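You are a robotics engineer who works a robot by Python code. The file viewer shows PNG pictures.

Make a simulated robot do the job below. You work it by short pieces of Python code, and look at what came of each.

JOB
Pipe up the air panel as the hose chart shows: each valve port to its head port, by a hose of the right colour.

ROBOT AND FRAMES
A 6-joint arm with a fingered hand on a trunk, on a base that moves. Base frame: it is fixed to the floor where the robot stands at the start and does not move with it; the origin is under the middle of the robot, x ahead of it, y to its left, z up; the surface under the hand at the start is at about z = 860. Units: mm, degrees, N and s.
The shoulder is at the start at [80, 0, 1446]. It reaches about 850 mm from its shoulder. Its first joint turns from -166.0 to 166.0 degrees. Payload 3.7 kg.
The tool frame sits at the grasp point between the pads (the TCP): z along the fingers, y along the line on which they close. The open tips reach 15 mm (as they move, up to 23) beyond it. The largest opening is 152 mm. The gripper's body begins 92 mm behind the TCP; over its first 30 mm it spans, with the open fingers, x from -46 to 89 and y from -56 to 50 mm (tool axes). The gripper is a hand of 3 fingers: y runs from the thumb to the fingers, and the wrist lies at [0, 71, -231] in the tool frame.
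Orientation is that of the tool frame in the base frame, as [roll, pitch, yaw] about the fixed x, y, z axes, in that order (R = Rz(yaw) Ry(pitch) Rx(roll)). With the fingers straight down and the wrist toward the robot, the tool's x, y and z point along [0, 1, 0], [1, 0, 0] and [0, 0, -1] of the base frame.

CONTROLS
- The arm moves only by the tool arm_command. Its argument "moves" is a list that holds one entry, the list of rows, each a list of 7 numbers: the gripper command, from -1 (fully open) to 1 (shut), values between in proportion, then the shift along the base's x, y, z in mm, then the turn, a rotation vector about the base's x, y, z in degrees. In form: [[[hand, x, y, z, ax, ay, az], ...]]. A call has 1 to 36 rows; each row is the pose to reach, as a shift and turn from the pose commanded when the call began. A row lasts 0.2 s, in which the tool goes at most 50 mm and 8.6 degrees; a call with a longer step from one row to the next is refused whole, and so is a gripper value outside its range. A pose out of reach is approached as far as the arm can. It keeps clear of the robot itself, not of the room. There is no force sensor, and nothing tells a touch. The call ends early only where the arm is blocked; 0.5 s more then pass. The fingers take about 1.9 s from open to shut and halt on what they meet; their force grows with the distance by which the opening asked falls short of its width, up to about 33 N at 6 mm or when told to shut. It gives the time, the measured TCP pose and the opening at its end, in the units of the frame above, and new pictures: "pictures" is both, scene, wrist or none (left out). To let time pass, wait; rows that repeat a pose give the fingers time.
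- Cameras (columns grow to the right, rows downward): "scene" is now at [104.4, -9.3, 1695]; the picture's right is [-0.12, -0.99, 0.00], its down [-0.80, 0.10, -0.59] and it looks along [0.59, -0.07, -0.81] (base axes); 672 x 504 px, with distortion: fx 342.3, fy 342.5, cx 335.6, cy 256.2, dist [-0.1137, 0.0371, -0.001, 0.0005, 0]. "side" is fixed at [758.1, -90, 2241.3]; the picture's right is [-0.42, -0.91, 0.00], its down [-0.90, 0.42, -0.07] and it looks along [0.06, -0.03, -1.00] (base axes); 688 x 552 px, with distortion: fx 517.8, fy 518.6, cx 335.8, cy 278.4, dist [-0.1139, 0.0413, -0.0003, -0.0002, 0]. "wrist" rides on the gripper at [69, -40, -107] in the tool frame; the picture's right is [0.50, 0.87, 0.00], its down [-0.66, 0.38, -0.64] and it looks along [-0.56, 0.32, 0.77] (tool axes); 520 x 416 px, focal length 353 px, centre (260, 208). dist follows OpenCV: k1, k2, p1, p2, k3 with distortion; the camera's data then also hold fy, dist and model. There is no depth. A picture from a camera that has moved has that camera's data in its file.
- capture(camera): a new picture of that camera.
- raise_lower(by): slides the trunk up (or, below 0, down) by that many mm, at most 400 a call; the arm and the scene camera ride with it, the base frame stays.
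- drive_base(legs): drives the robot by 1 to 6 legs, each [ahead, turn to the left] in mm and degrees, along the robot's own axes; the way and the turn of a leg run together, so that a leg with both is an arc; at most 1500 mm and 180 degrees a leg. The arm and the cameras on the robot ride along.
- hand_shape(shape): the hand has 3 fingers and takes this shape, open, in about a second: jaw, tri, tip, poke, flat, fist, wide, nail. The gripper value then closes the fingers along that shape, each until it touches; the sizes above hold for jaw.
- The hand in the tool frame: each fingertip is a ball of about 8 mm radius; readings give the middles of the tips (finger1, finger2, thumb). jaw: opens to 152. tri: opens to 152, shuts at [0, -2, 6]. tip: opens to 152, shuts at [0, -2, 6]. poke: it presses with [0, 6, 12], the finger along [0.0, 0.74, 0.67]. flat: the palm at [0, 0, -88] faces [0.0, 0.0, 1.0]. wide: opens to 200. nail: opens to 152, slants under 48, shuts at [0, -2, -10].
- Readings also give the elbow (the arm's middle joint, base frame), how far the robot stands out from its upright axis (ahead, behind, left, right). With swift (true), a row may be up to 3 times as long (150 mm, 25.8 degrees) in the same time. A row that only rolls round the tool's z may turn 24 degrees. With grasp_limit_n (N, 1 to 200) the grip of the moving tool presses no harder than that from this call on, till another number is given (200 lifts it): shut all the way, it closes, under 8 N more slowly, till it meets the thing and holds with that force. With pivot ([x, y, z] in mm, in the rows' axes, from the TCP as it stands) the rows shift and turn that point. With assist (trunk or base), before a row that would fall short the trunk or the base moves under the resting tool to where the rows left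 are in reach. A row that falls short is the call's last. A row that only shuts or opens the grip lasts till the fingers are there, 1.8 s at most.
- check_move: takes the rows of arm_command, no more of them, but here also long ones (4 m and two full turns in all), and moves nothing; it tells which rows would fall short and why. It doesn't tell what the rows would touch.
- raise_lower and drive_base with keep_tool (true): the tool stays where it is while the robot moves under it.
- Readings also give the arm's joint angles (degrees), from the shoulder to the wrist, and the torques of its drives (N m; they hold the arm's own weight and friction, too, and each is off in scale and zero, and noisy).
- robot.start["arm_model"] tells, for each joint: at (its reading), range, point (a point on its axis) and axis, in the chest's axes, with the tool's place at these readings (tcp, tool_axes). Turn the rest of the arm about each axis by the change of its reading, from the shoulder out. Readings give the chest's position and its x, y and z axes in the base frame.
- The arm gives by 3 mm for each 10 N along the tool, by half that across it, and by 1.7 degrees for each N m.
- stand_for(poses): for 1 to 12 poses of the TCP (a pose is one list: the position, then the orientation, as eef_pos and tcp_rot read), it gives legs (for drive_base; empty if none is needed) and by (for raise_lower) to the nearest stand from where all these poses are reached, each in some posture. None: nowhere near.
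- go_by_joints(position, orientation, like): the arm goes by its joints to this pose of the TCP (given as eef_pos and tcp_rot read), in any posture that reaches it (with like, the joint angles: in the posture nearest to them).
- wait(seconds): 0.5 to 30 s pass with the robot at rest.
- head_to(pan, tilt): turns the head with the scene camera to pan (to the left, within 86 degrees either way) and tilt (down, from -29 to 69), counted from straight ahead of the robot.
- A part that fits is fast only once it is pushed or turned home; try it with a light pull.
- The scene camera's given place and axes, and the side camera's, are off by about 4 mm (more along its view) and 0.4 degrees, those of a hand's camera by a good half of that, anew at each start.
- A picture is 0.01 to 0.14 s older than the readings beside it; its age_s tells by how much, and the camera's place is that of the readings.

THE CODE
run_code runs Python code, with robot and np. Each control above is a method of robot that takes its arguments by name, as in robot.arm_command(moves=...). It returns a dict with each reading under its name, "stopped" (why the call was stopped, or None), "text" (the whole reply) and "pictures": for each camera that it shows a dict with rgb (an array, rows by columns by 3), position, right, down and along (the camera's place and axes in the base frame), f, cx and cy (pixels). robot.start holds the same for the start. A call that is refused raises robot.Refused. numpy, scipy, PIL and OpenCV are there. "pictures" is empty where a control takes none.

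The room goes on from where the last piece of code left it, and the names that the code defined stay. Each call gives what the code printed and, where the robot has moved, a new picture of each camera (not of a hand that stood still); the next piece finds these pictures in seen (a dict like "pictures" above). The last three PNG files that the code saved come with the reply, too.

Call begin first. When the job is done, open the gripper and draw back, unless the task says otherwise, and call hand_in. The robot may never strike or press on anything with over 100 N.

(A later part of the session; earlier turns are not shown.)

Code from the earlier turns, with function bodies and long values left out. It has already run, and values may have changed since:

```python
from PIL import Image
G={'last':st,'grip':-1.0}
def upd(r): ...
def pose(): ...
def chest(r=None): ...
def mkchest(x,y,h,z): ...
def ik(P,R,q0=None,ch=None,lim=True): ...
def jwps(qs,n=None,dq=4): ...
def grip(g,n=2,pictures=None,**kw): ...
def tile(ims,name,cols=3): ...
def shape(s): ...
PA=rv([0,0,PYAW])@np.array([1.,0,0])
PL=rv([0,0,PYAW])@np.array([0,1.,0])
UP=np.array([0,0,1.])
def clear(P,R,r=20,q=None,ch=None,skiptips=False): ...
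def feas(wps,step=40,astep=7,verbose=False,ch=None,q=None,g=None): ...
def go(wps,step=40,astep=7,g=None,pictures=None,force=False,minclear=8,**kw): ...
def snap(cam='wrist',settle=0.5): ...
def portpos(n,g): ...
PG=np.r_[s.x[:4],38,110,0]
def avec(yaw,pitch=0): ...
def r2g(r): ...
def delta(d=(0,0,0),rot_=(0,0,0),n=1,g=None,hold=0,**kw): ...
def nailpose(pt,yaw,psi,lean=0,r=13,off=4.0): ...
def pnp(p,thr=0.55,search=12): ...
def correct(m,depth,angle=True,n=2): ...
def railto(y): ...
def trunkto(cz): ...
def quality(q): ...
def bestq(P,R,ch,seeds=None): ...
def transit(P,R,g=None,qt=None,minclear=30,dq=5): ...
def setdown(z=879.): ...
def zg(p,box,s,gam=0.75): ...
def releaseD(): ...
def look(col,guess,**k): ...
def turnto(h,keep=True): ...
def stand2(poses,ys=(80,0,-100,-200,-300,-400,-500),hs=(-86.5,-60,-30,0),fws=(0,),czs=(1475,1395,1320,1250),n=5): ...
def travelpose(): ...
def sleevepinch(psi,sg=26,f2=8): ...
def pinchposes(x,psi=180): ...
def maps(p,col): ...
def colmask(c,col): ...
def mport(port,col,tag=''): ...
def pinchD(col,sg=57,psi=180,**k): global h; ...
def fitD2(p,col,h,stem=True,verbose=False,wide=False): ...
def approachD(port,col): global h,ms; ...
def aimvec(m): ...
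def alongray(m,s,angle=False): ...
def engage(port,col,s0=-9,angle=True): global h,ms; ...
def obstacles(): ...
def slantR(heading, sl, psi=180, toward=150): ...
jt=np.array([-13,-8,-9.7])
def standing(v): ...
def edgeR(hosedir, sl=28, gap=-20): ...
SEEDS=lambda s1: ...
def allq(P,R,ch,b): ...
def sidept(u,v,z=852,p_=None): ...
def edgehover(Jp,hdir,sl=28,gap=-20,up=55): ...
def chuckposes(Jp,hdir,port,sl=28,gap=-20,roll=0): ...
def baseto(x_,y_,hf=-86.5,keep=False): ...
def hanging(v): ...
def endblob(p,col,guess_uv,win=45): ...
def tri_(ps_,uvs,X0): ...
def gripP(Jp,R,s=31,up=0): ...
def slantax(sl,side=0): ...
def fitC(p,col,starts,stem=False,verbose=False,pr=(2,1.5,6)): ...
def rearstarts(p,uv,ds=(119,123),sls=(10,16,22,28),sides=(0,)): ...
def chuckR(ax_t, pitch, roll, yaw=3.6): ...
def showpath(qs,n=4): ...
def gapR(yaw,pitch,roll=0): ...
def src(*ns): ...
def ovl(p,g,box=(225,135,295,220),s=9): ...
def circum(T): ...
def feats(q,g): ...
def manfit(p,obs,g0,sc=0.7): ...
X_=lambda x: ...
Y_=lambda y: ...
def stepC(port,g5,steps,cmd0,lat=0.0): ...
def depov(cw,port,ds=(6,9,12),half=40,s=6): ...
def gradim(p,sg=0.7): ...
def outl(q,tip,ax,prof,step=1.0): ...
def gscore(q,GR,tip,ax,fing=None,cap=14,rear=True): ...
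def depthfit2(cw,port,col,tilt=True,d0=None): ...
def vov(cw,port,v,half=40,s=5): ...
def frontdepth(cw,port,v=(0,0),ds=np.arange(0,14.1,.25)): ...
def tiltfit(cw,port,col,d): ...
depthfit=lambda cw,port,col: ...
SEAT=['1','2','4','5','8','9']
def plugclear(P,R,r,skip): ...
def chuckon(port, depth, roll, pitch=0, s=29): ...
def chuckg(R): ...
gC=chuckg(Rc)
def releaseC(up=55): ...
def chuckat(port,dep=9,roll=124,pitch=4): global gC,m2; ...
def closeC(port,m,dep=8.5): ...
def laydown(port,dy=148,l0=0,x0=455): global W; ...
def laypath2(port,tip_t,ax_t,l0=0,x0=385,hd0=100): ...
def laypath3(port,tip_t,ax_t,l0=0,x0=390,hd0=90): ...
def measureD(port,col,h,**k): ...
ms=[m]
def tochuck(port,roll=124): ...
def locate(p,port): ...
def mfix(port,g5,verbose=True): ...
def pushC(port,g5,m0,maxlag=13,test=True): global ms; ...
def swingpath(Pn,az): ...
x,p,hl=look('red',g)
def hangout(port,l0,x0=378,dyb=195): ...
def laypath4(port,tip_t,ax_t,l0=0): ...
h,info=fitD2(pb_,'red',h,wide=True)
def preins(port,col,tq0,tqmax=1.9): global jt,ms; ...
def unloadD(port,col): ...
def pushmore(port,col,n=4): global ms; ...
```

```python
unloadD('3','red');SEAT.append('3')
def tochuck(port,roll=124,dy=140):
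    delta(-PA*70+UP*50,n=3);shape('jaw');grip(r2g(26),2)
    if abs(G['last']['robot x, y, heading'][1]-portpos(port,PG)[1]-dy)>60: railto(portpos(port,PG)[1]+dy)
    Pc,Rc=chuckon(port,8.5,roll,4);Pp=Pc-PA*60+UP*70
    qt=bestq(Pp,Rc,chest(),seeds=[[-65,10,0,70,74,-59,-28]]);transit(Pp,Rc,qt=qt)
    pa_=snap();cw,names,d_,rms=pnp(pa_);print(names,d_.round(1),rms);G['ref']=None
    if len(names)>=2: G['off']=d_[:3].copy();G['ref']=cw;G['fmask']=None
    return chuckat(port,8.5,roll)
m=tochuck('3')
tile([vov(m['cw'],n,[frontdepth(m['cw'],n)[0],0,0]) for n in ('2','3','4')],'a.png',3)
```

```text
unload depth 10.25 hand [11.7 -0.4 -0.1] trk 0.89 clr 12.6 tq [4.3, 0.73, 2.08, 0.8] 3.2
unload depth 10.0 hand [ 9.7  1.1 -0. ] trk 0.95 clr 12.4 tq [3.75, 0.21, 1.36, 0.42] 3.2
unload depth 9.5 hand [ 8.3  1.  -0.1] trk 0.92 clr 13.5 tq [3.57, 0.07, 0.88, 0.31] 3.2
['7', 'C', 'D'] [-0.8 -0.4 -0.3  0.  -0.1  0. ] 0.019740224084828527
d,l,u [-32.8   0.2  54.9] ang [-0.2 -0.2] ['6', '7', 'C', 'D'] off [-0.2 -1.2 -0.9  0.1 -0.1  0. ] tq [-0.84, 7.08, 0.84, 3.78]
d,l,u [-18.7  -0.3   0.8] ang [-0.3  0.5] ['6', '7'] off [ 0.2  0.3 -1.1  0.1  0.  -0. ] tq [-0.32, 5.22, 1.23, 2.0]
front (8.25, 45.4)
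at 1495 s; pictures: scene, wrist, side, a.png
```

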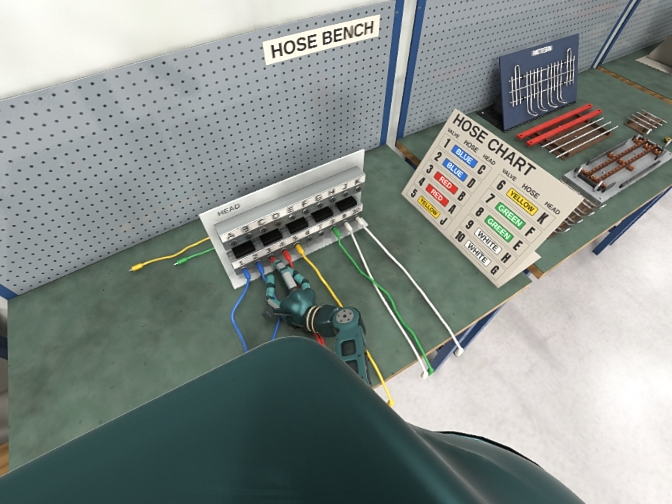

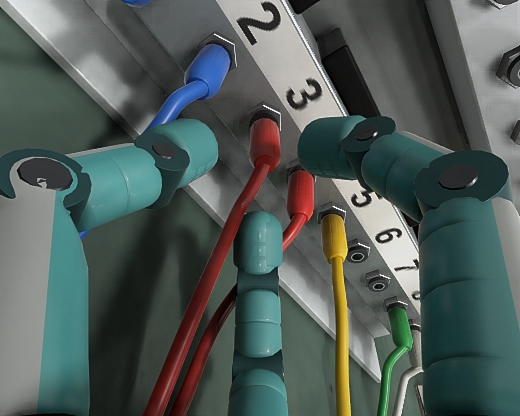

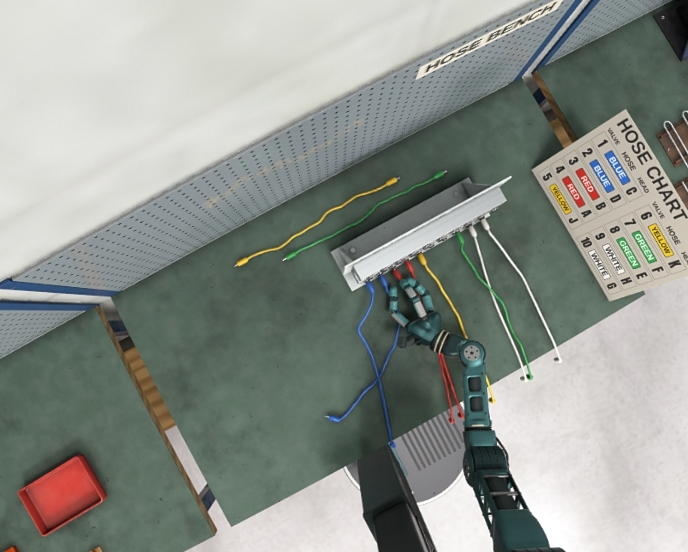

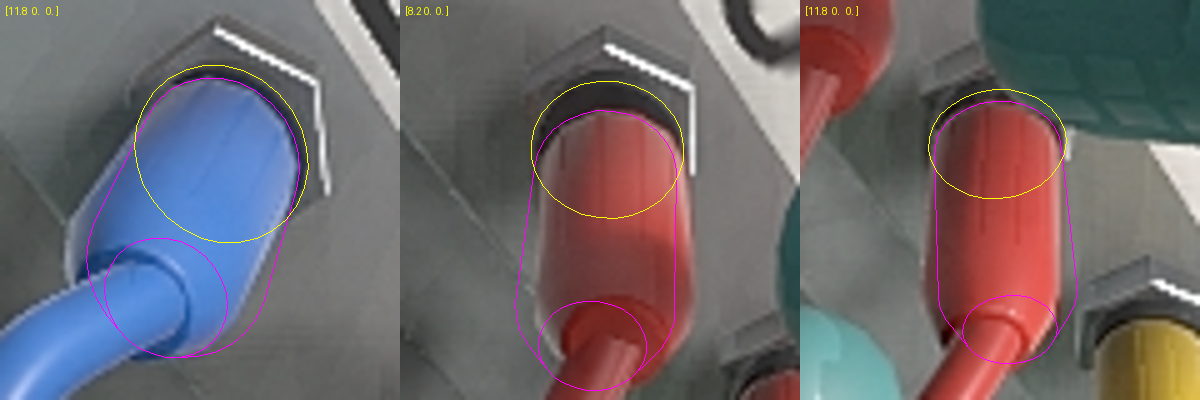

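```python
G['ref']=m['cw'];m2=closeC('3',m,8.5)
print(pushC('3',gC,m2))
```

```text
d,l,u [ 3.   0.9 -4.8] ang [-0.2 -0.2] ['6', '7'] off [-0.6 -0.4 -0.3 -0.1 -0.  -0. ] tq [-1.59, 13.72, 0.92, 5.16]
(8.25, 26.9)
d,l,u [10.   2.7 -0.5] ang [ 0.1 -0.1] ['lab0.93'] off [-0.4 -0.6 -0.6  0.   0.   0. ] tq [-0.13, 14.11, 1.03, 6.25]
(9.0, 6.7) [[10.6, 6.1, 5.7], [-13.6, 8.6, 6.7], [0.2, -6.0, 5.4]]
cmd 12.5 d,l,u [10.3  2.8 -0.5] ang [ 0.1 -0.1] 1 tq [-0.99, 16.25, 0.87, 6.32, 1.73, 1.3, -0.41] tips [5.7 6.7 5.4]
cmd 15.0 d,l,u [11.2  2.7 -0.6] ang [-0.1 -0.2] 1 tq [-1.07, 16.62, 1.29, 6.21, 1.67, 1.63, -0.32] tips [5.7 6.7 5.4]
cmd 17.5 d,l,u [11.8  2.6 -0.9] ang [ 0.  -0.2] 1 tq [-0.37, 17.54, 0.71, 6.6, 1.76, 1.85, -0.19] tips [5.7 6.7 5.4]
cmd 20.0 d,l,u [12.3  2.7 -0.9] ang [ 0.  -0.2] 1 tq [-0.82, 19.0, 1.57, 6.53, 1.93, 2.07, -0.29] tips [5.7 6.7 5.4]
cmd 22.5 d,l,u [12.8  3.1 -1. ] ang [ 0.1 -0.2] 1 tq [-1.54, 19.99, 0.93, 6.33, 1.89, 2.24, -0.14] tips [5.7 6.7 4. ]
front [9.0, 9.25, 9.5, 9.25, 9.25, 9.5]
False
at 1507 s; pictures: scene, wrist, side, b.png, a.png
```

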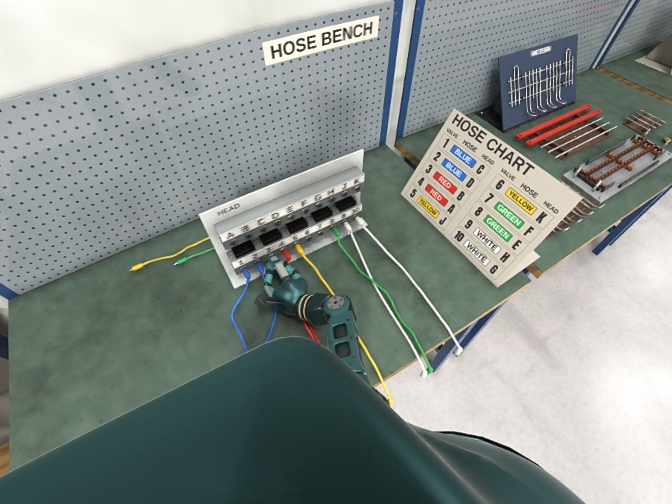

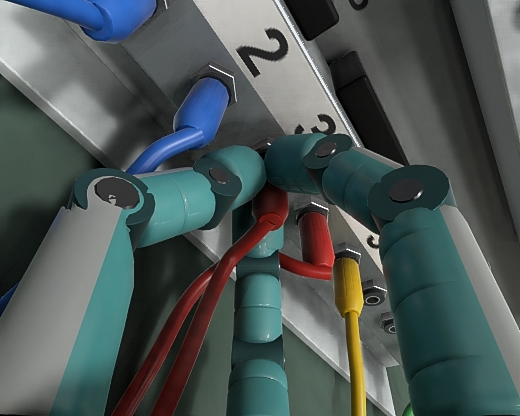

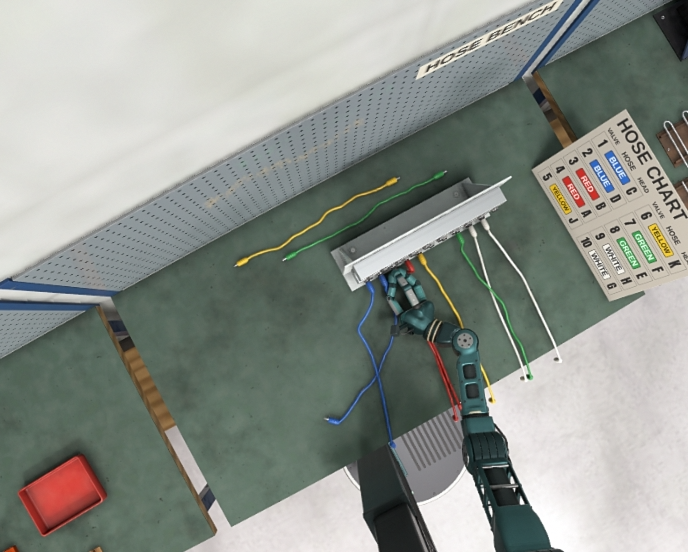

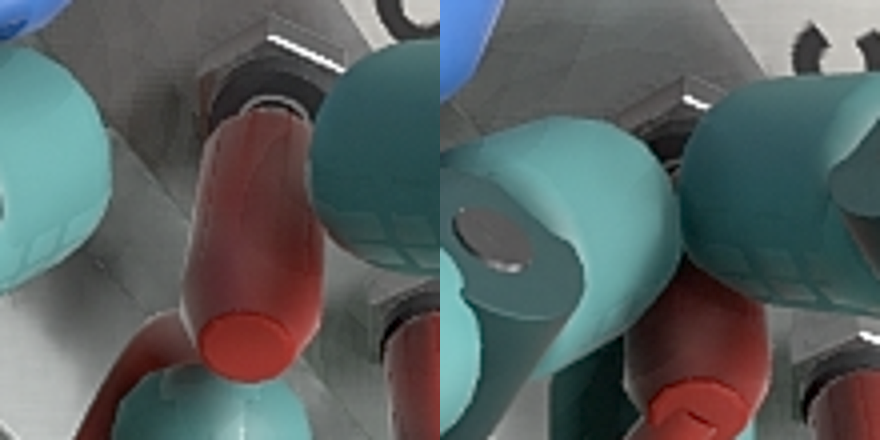

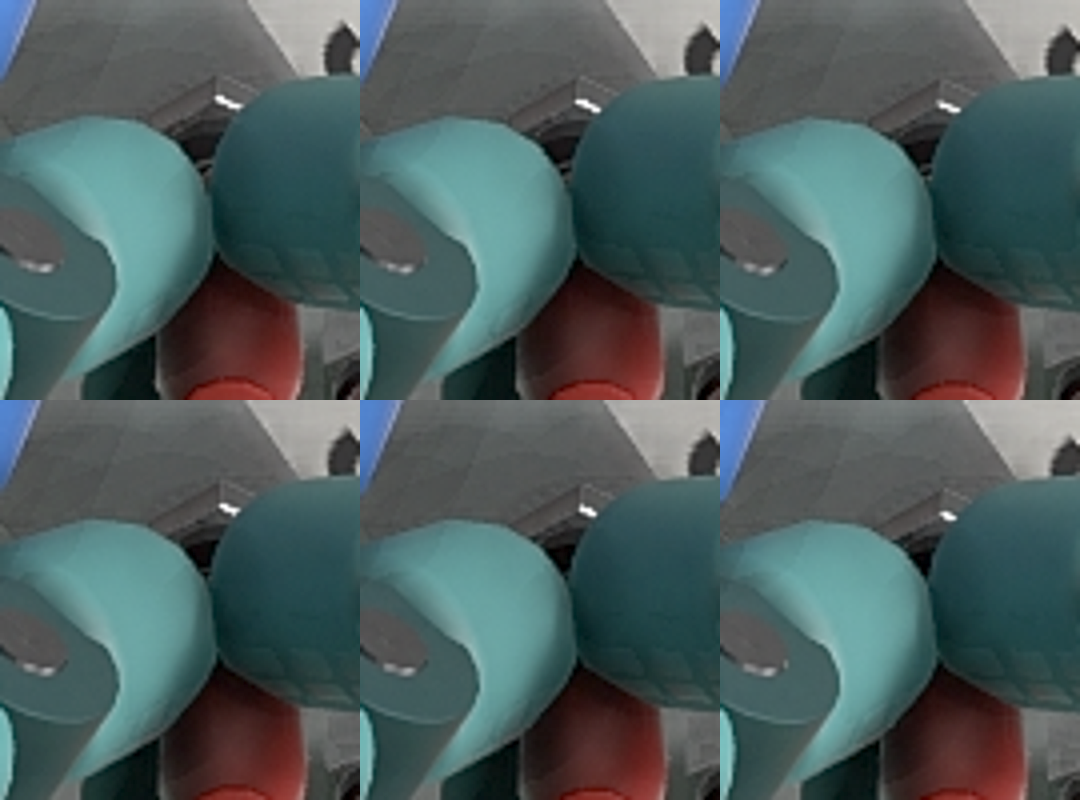

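```python
mm=stepC('3',gC,[-8,-6],ms[-1]['cmd'])
grip(r2g(21),3,grasp_limit_n=200);m1=mfix('3',gC)
delta(-PA*15,n=3);m=mfix('3',gC);print(frontdepth(m['cw'],'3'))
tile([zg(k['p'],(195,105,325,245),4) for k in (m1,m)],'a.png',2)
```

```text
cmd 14.5 d,l,u [12.4  3.  -0.9] ang [ 0.1 -0.2] 1 tq [0.28, 14.93, 1.14, 5.98, 1.7, 1.39, -0.39] tips [6.1 6.7 4. ]
cmd 8.5 d,l,u [11.9  3.  -0.5] ang [ 0.  -0.2] 1 tq [0.35, 12.62, 1.19, 5.85, 1.69, 0.96, -0.49] tips [6.1 6.7 5.3]
d,l,u [11.  -0.1  5.1] ang [-0.   0.4] ['6', '7'] off [-1.7 -0.6 -0.3  0.   0.  -0.1] tq [-2.53, 9.82, 0.89, 2.83]
d,l,u [-3.2 -0.1  3.5] ang [-0.2  0.3] ['6', '7'] off [-1.5 -0.1 -0.6  0.1  0.  -0.1] tq [-1.04, 8.12, 1.48, 3.05]
(9.0, 58.6)
at 1514 s; pictures: scene, wrist, side, a.png
```

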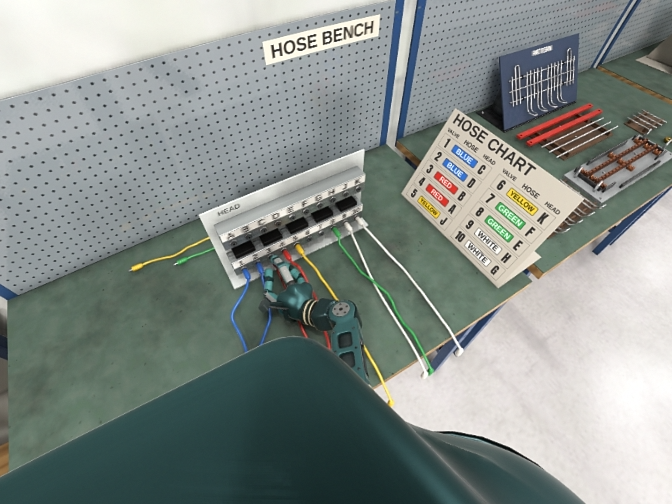

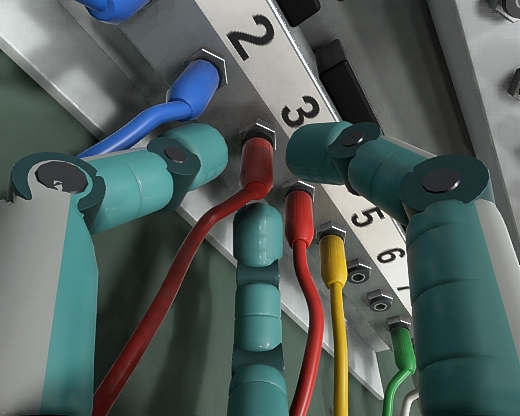

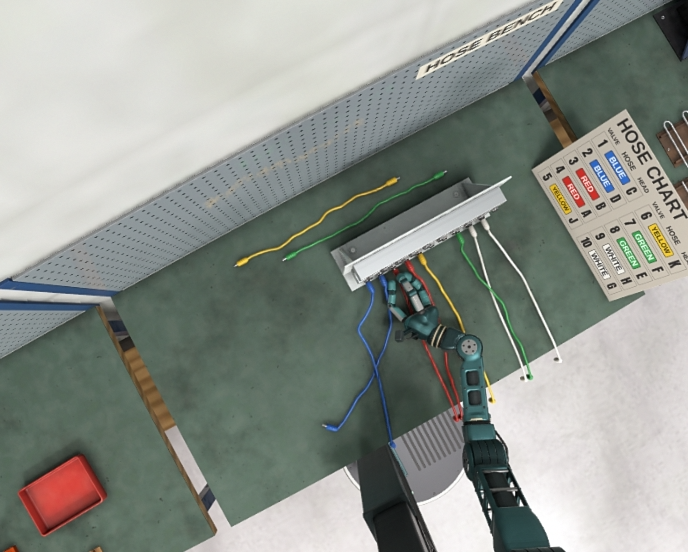

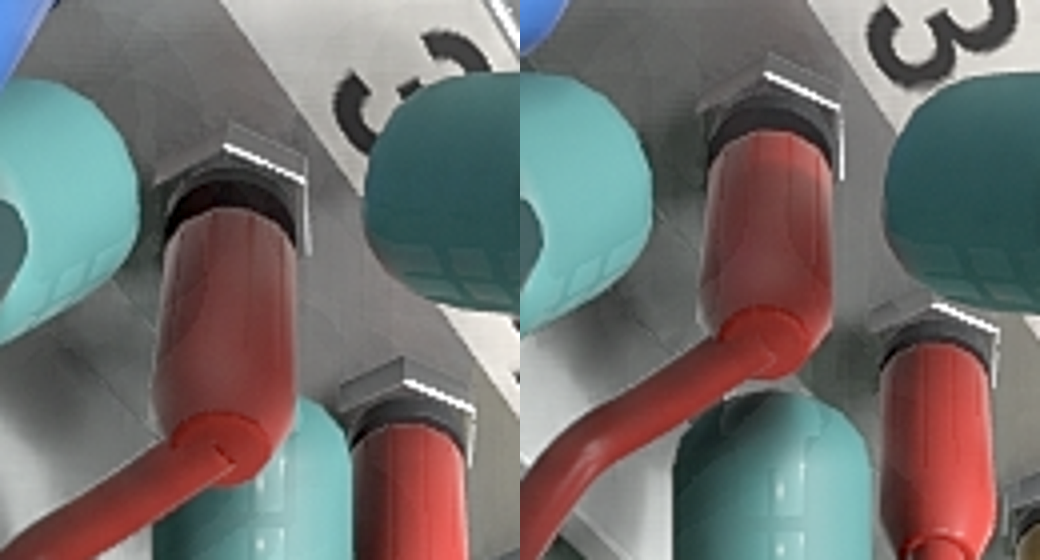

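```python
def closeC(port,m,dep=8.5):
    grip(r2g(20),2)
    correct(m,dep,angle=False);m=mfix(port,gC);print(frontdepth(m['cw'],port));m0=m;er=np.abs(m['e']-[dep,0,0]).max()
    if er>2.3:
        Image.fromarray(zg(m['p'],(195,105,325,245),5)).save('b.png');raise Exception('hand is held up by something')
    if er>0.9: correct(m,dep,angle=False)
    grip(1,3,grasp_limit_n=5);grip(1,3,grasp_limit_n=22);m2=mfix(port,gC);print(frontdepth(m2['cw'],port),G['last']['fingertips'])
    Image.fromarray(np.hstack([zg(k['p'],(205,115,315,225),4) for k in (m0,m2)])).save('b.png');return m2
G['ref']=m['cw'];m2=closeC('3',m,8.5)
if np.abs(m2['e'][1:]).max()<1.3: print(pushC('3',gC,m2))
```

```text
d,l,u [ 7.9 -0.1 -0.4] ang [0.  0.3] ['6', '7'] off [-1.8 -0.9 -1.2 -0.   0.   0. ] tq [-0.54, 10.3, 1.28, 3.72]
(8.5, 57.4)
d,l,u [ 8.4 -0.  -0.4] ang [-0.   0.4] ['6', '7'] off [ 0.1  0.7 -1.  -0.1 -0.   0.1] tq [-0.85, 9.5, 1.18, 2.91]
(8.75, 27.4) [[11.3, 5.6, 5.8], [-11.2, 7.2, 6.0], [-0.3, -9.6, 4.5]]
cmd 10.9 d,l,u [ 8.8 -0.2 -0.4] ang [-0.   0.4] 2 tq [-1.53, 10.97, 1.49, 3.03, 0.97, 0.4, 0.11] tips [5.8 6.  4.5]
cmd 13.4 d,l,u [ 8.9 -0.  -0.8] ang [-0.1  0.4] 2 tq [-0.78, 11.02, 1.34, 3.65, 0.92, 0.45, 0.07] tips [5.8 6.  4.5]
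cmd 15.9 d,l,u [ 9.2  0.3 -1.3] ang [-0.   0.3] 2 tq [-2.19, 13.37, 0.86, 4.04, 1.09, 0.85, 0.15] tips [5.8 5.7 4.5]
cmd 18.4 d,l,u [ 9.5  0.8 -1.1] ang [-0.1  0.3] 2 tq [-2.6, 14.85, 1.75, 3.69, 1.13, 0.77, 0.04] tips [5.6 5.7 4.5]
cmd 20.9 d,l,u [12.9  1.  -1.2] ang [-0.   0.3] 2 tq [-2.55, 14.3, 1.04, 4.07, 1.01, 0.73, 0.08] tips [5.6 5.7 4.5]
cmd 22.4 d,l,u [13.5  0.7 -1.2] ang [-0.   0.3] 2 tq [-3.25, 14.42, 1.36, 3.96, 1.14, 0.74, 0.04] tips [5.6 5.7 4.5]
cmd 12.9 d,l,u [13.   0.5 -0.9] ang [-0.1  0.3] 2 tq [-1.66, 7.93, 0.97, 2.82, 0.7, -0.2, 0.08] tips [6.7 5.7 4.5]
cmd 7.4 d,l,u [11.7 -0.2 -0.2] ang [-0.1  0.3] 2 tq [-0.02, 5.79, 0.94, 1.97, 0.55, -0.52, 0.02] tips [6.7 5.7 4.5]
cmd 11.9 d,l,u [12.1  0.1 -0.7] ang [-0.   0.3] 2 tq [-0.43, 8.91, 1.45, 3.45, 0.72, -0.05, 0.04] tips [6.7 5.7 4.5]
front [8.75, 8.5, 8.75, 8.75, 9.5, 13.0, 12.75, 12.75, 12.0, 11.75]
True
at 1529 s; pictures: scene, wrist, side, b.png, a.png
```

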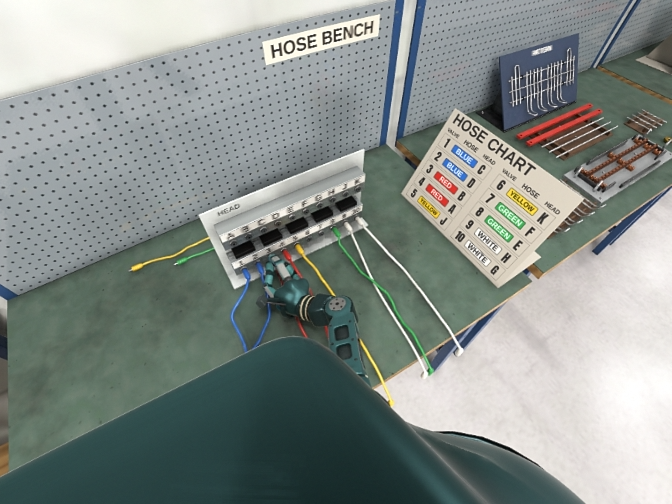

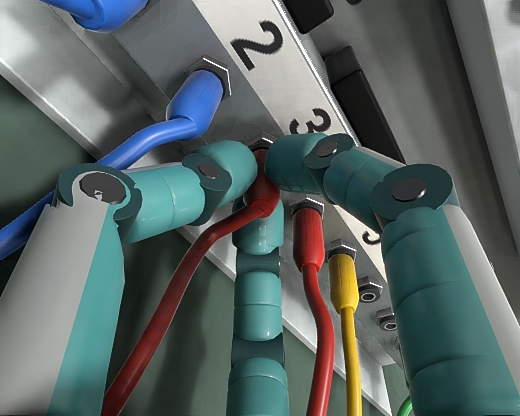

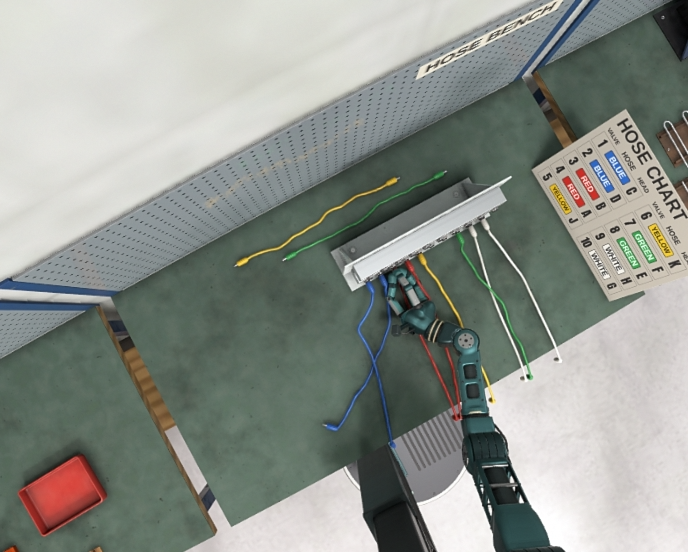

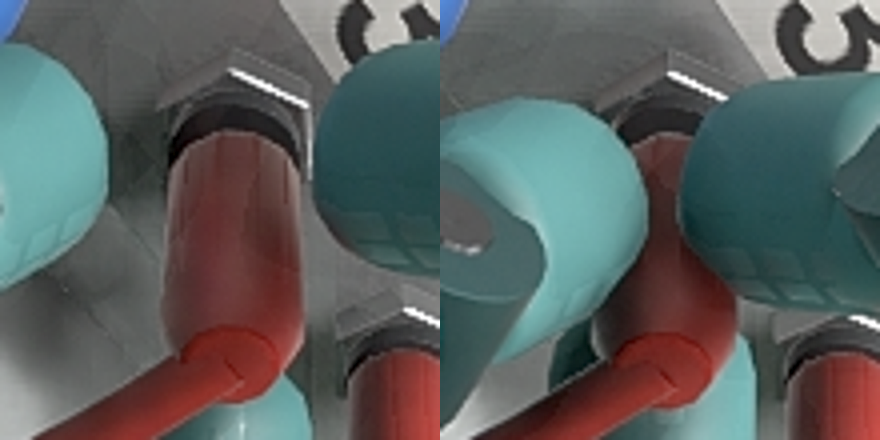

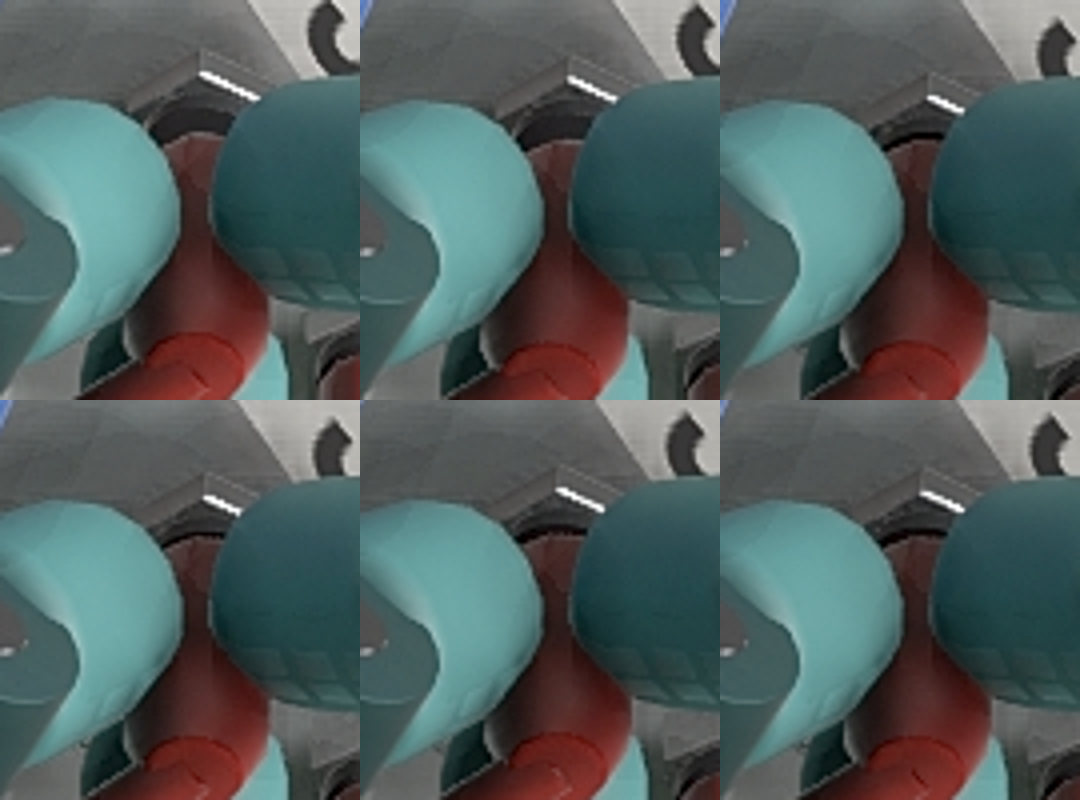

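```python
mm=stepC('3',gC,[6,-5],ms[-1]['cmd']);releaseC();delta(-PA*60+UP*50,n=3)
for nm,g in (('green',[944,-21,100.]),('yellow',[984,103,100.])):
    g=np.array(g);print(nm)
    for s in stand2(pinchposes(g),ys=(200,100,0,-100,-200),hs=(-60,-30,0,20),fws=(0,40),czs=(1320,1250,1180),n=6): print('  ',s)
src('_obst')
```

```text
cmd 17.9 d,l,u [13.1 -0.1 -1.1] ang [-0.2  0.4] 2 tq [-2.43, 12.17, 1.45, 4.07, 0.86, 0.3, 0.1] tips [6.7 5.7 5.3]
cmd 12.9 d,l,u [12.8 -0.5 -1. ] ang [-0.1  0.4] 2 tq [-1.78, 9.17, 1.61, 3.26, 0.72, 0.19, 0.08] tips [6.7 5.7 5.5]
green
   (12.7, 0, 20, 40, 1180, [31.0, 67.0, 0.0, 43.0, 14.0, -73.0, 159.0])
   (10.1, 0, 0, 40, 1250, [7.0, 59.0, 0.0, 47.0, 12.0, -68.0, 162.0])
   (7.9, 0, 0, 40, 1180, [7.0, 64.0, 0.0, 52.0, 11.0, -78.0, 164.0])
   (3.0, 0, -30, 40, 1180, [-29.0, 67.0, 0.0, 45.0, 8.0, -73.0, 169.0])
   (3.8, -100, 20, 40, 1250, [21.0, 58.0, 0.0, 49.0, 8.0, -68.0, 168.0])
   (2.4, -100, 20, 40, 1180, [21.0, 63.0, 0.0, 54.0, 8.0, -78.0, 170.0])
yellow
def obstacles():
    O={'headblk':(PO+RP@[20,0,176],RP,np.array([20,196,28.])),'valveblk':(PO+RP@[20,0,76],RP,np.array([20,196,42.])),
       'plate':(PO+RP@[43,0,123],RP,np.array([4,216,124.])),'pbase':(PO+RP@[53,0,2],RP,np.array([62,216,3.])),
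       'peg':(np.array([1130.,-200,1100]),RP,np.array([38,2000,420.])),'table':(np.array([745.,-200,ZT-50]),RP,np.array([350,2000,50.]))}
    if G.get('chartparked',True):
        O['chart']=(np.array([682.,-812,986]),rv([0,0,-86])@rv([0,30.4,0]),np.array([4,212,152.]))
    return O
at 1537 s; pictures: scene, wrist, side
```

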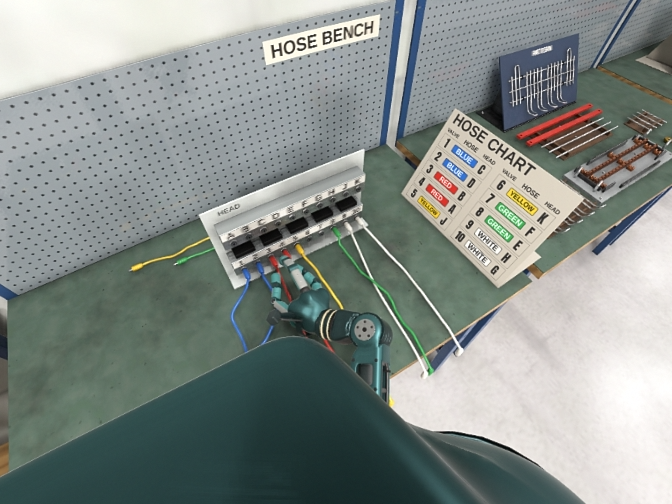

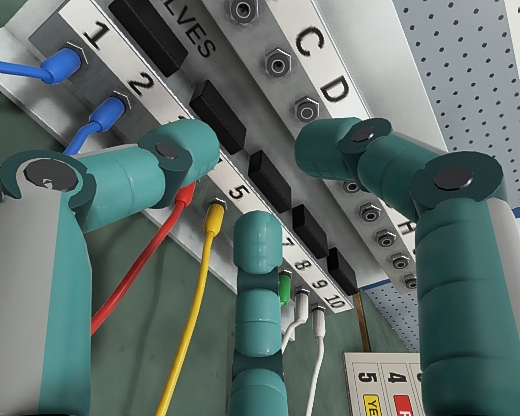

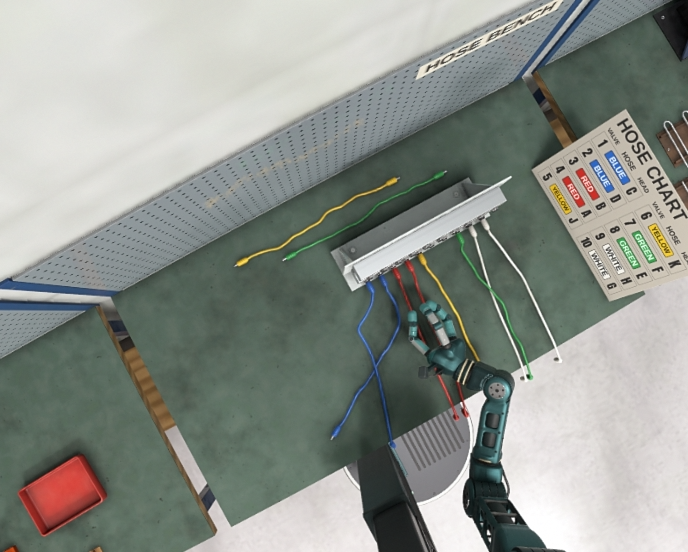

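```python
def dragposes(x0,psi=120,z=18):
    p0=np.array(x0[:2])-avec(x0[2])[:2]*26
    pts=[(p0,x0[2],55),(p0,x0[2],-4),(p0,x0[2],z),(np.array([930,170.]),118,z),(np.array([850,255.]),110,z),(np.array([820,350.]),92,z)]
    if p0[1]>50: pts[3]=(np.array([935,175.]),122,z)
    else: pts.insert(3,(np.array([945,70.]),102,z))
    out=[]
    for p_,hd_,dz in pts:
        P_,R_=nailpose(p_,hd_,psi);out.append((P_+[0,0,dz],R_))
    return out
for nm,g in (('green',[944,-21,100.]),('yellow',[984,103,100.])):
    print(nm)
    for s in stand2(dragposes(g),ys=(200,100,0),hs=(-30,0,20),fws=(0,30,60),czs=(1320,1250,1180),n=6): print('  ',s)
```

```text
green
   (10.4, 0, 20, 60, 1180, [24.0, 68.0, 0.0, 43.0, -28.0, -82.0, -137.0])
   (4.5, 100, 0, 60, 1180, [9.0, 69.0, 0.0, 40.0, -26.0, -78.0, -141.0])
yellow
at 1537 s; pictures: none, as the robot has not moved
```

```python
travelpose();railto(70);turnto(0,False);print(G['last']['robot x, y, heading'],pose()[0],G['last']['joint angles'])
ps=snap('side',0.5)
Image.fromarray(zg(ps,(200,380,460,552),4,0.5)).save('/tmp/a.png')
```

```text
[192.9, 73.7, -0.8] [ 578.3  510.5 1133.3] [-56.1, 11.9, 0.0, 112.6, -24.9, -75.3, -70.4]
at 1553 s; pictures: scene, wrist, side, a.png
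```

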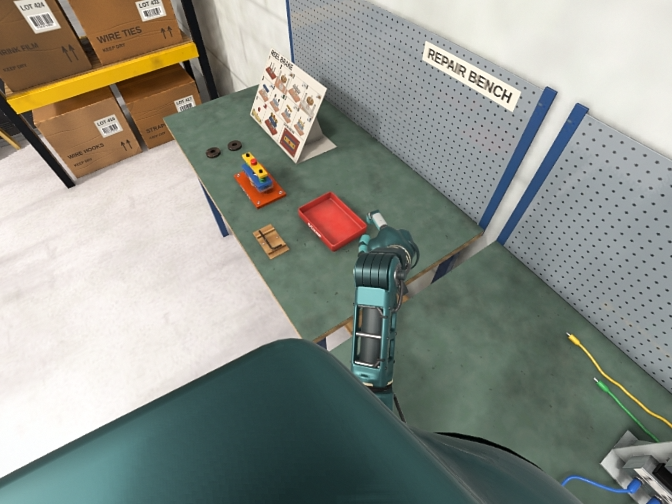

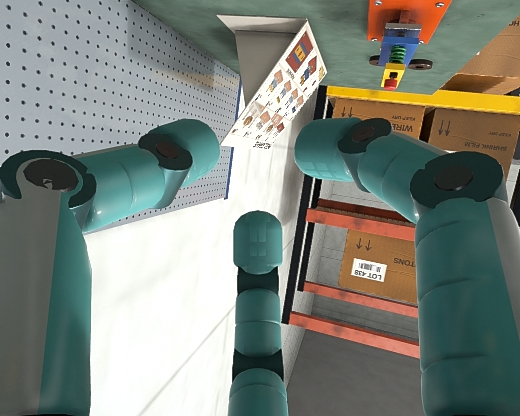

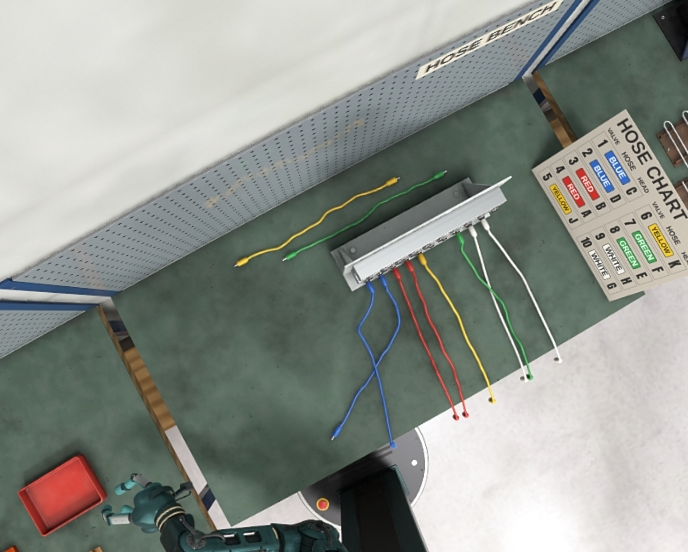

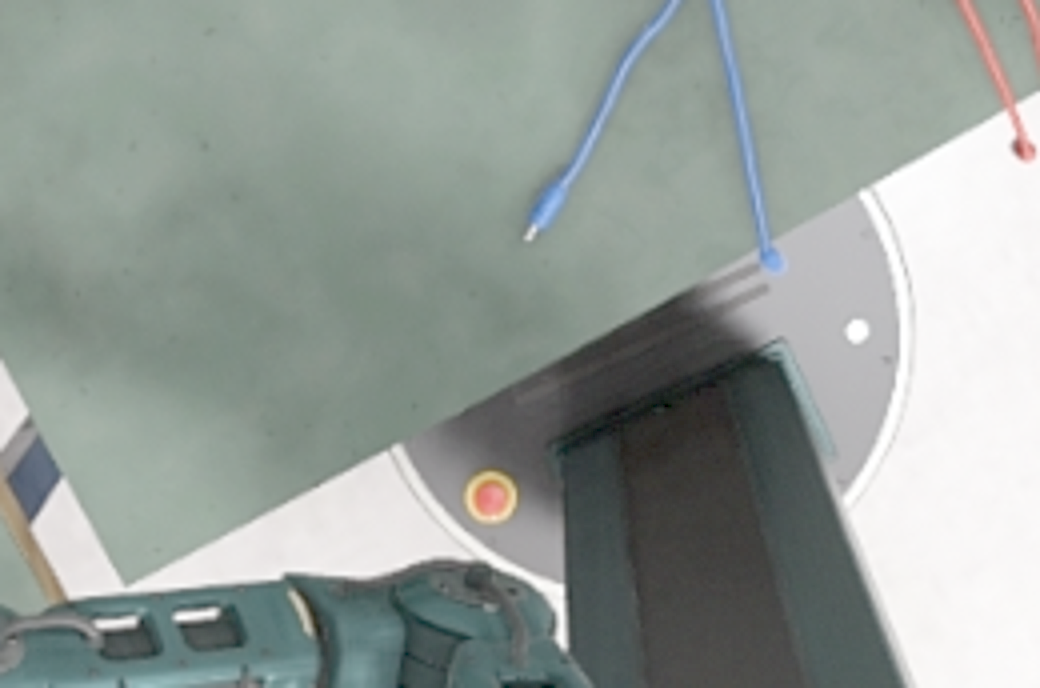

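```python
for z in (150,250,350): print(z,sidept(339,491,z=z).round(),sidept(396,465,z=z).round(),sidept(428,463,z=z).round())
for nm,g in (('green',[944,-21,100.]),('yellow',[984,103,100.])):
    print(nm)
    for s in stand2(dragposes(g),ys=(73,),hs=(0,),fws=(80,110,140),czs=(1395,1320,1250),n=6): print('  ',s)
```

```text
150 [102. 201. 150.] [100. -51. 150.] [  52. -171.  150.]
250 [134. 187. 250.] [132. -53. 250.] [  85. -167.  250.]
350 [165. 173. 350.] [163. -55. 350.] [ 119. -163.  350.]
green
   (22.2, 73, 0, 140, 1395, [7.0, 39.0, 0.0, 57.0, -28.0, -67.0, -133.0])
   (14.3, 73, 0, 110, 1320, [7.0, 47.0, 0.0, 57.0, -27.0, -75.0, -137.0])
   (10.1, 73, 0, 80, 1250, [7.0, 57.0, 0.0, 51.0, -27.0, -78.0, -138.0])
   (8.9, 73, 0, 140, 1320, [7.0, 40.0, 0.0, 70.0, -26.0, -80.0, -140.0])
   (4.3, 73, 0, 110, 1250, [7.0, 50.0, 0.0, 66.0, -26.0, -85.0, -142.0])
yellow
   (8.9, 73, 0, 140, 1320, [-6.0, 49.0, 0.0, 53.0, -33.0, -79.0, -124.0])
   (4.3, 73, 0, 110, 1250, [-6.0, 60.0, 0.0, 45.0, -33.0, -81.0, -126.0])
at 1553 s; pictures: none, as the robot has not moved
```

```python
q=np.array(G['last']['joint angles']);qt=np.array([-5,15,0,105,-25,-75,-120.])
go(jwps([qt],dq=6),step=45,astep=8);shape('nail')
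r=upd(robot.drive_base(legs=[[150.,0]]));G['fw']=150;print(r['stopped'],G['last']['robot x, y, heading'])
b=G['last']['robot x, y, heading']
gy=np.array([984,103,100.])
for cz in (1395,1350,1320):
    ch=mkchest(b[0],b[1],b[2],cz);q=np.array([-6,49,0,53,-33,-79,-124.]);out=[]
    for P_,R_ in dragposes(gy):
        q,e=ik(P_,R_,q,ch);out.append((round(quality(q)),round(e)))
    print(cz,out,q.round())
```

```text
STOPPED: stopped in leg 1: the robot was blocked (the scanner: something stands in the base's way); the commanded pose is now the measured one
stopped in leg 1: the robot was blocked (the scanner: something stands in the base's way); the commanded pose is now the measured one [320.7, 68.0, -0.9]
1395 [(14, 0), (14, 27), (14, 16), (31, 0), (33, 0), (24, 0)] [-43.  44.   0.  39. -39. -91. -78.]
1350 [(26, 0), (9, 6), (17, 0), (38, 0), (26, 0), (15, 0)] [ -43.   42.    0.   53.  -40. -100.  -86.]
1320 [(30, 0), (20, 0), (24, 0), (36, 0), (21, 0), (10, 0)] [ -43.   42.    0.   60.  -41. -105.  -90.]
at 1564 s; pictures: scene, wrist, side
```

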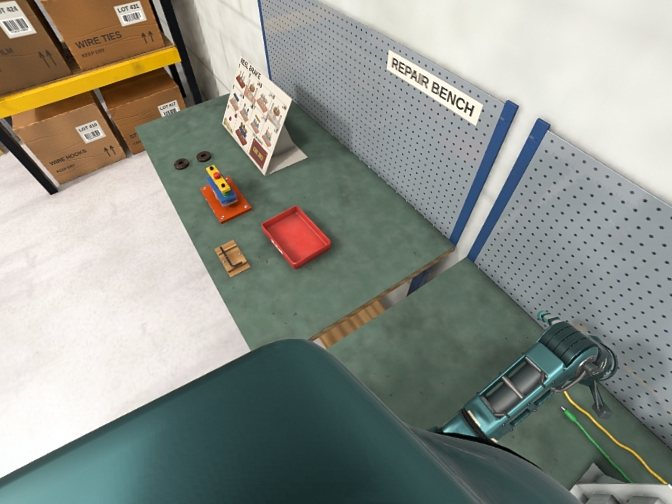

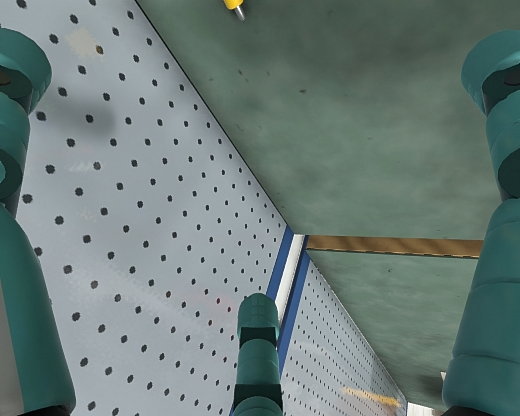

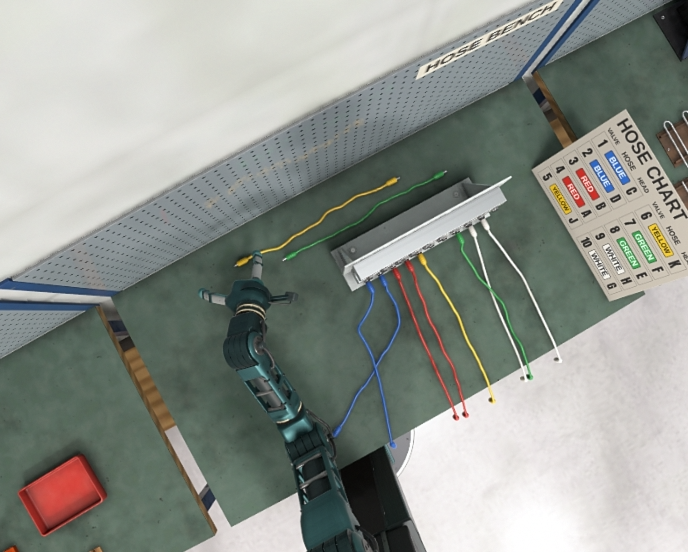

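```python
G['fw']=128
def hover2(col,guess,psi,cz,seed,r=28,sg=26):
    global x,p,hl
    guess=np.array(guess,float);Pn,Rn=nailpose(guess[:2]-avec(guess[2])[:2]*sg,guess[2],psi)
    dz=G['last']['chest position'][2]-cz;Ph=Pn+[0,0,55+dz];qt,e=ik(Ph,Rn,seed);assert e<1,(qt,e)
    grip(r2g(r),2,grasp_limit_n=200);transit(Ph,Rn,g=r2g(r),qt=qt,minclear=15);print(clear(Pn,Rn,25,skiptips=True),clear(Pn+[0,0,55],Rn,r));trunkto(cz)
    x,p,hl=look(col,guess);print(G['last']['joint angles'])
hover2('yellow',gy,120,1320,[-6,49,0,53,-33,-79,-124.])
```

```text
(2.8, 'table', 'f1') (32.1, 'peg', 'th')
plug [981.5 102.3  94.2] 0.097 0.9
[-7.2, 51.1, 0.0, 48.5, -33.3, -77.4, -122.5]
at 1573 s; pictures: scene, wrist, side, b.png
```

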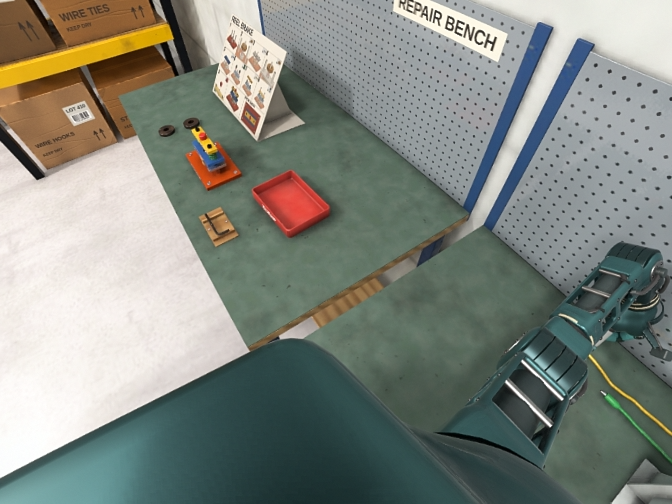

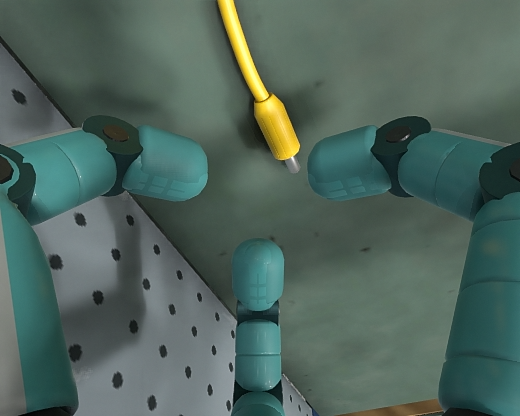

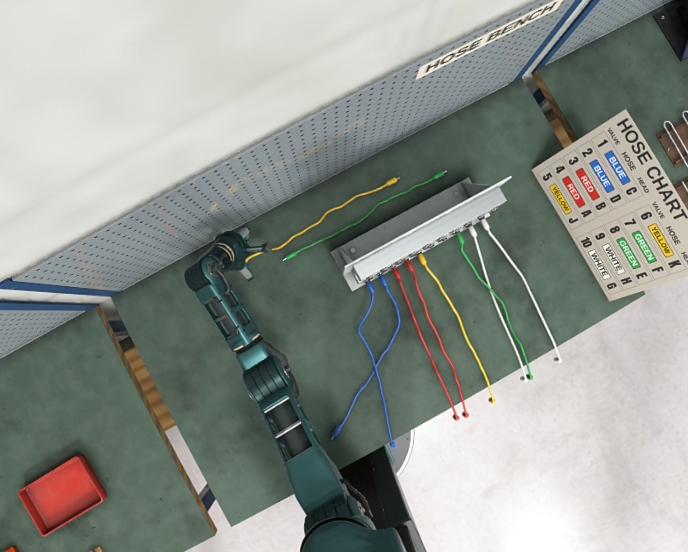

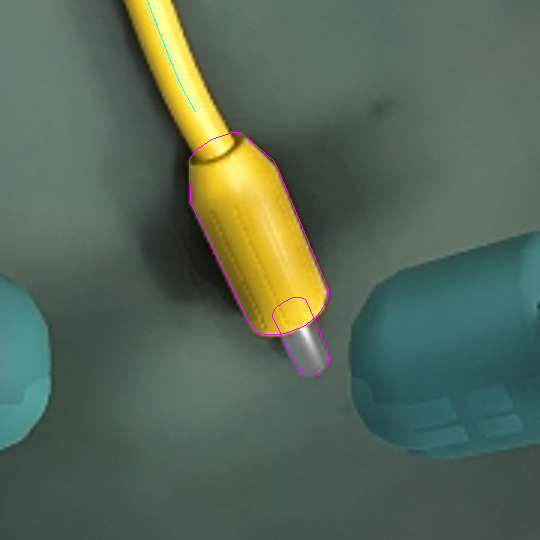

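```python
sleevepinch(120)
def dragto(pts,psi=120,z=15):
    W_=[]
    for x_,y_,hd_ in pts:
        P_,R_=nailpose(np.array([x_,y_],float),hd_,psi);W_.append((P_+[0,0,z],R_))
    print(feas(W_,20,5));go(W_,step=15,astep=4,minclear=0)
dragto([(970,150,105),(930,240,108),(908,320,90)])
setdown(z=nailpose(np.zeros(2),90,120)[0][2]+1)
x,p,hl=look('yellow',[907,346,95])
```

```text
down [987.9  75.6 857.7] 33.9 [ 21.6  12.2 -10.9 -21.   12.3 -10.9   0.6 -24.9 -10.1]
shut [989.1  76.9 858.1] 19.3 [ 15.5   8.6 -11.2 -14.    8.3 -11.2   0.3 -16.5 -10.9]
lift [986.5  76.6 866.9] 17.0 [ 14.7   8.5  -9.3 -12.9   7.2 -10.7   0.3 -16.5 -10.9]
firm [986.5  76.6 866.8] 14.5 [ 14.4   9.2  -9.4 -11.7   7.  -10.9   0.7 -14.6 -11.2]
{'margin': 1.0, 'err': 4.3, 'maxjump': 24.4, 'q': array([-33.96,  67.66,   0.  ,   3.03, -40.84, -77.05, -74.81]), 'clear': (11.2, 'table', 'thtip')}
Traceback (most recent call last):
  File "code279", line 7, in <module>
    dragto([(970,150,105),(930,240,108),(908,320,90)])
    ~~~~~~^^^^^^^^^^^^^^^^^^^^^^^^^^^^^^^^^^^^^^^^^^^^
  File "code279", line 6, in dragto
    print(feas(W_,20,5));go(W_,step=15,astep=4,minclear=0)
                         ~~^^^^^^^^^^^^^^^^^^^^^^^^^^^^^^^
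  File "code32", line 48, in go
    raise Exception('infeasible %s'%f)
Exception: infeasible {'margin': 13.7, 'err': 5.6, 'maxjump': 9.5, 'q': array([-33.97,  62.21,   0.  ,  15.66, -40.03, -82.78, -79.6 ]), 'clear': (10.7, 'table', 'thtip')}
at 1581 s; pictures: scene, wrist, side, a.png
```

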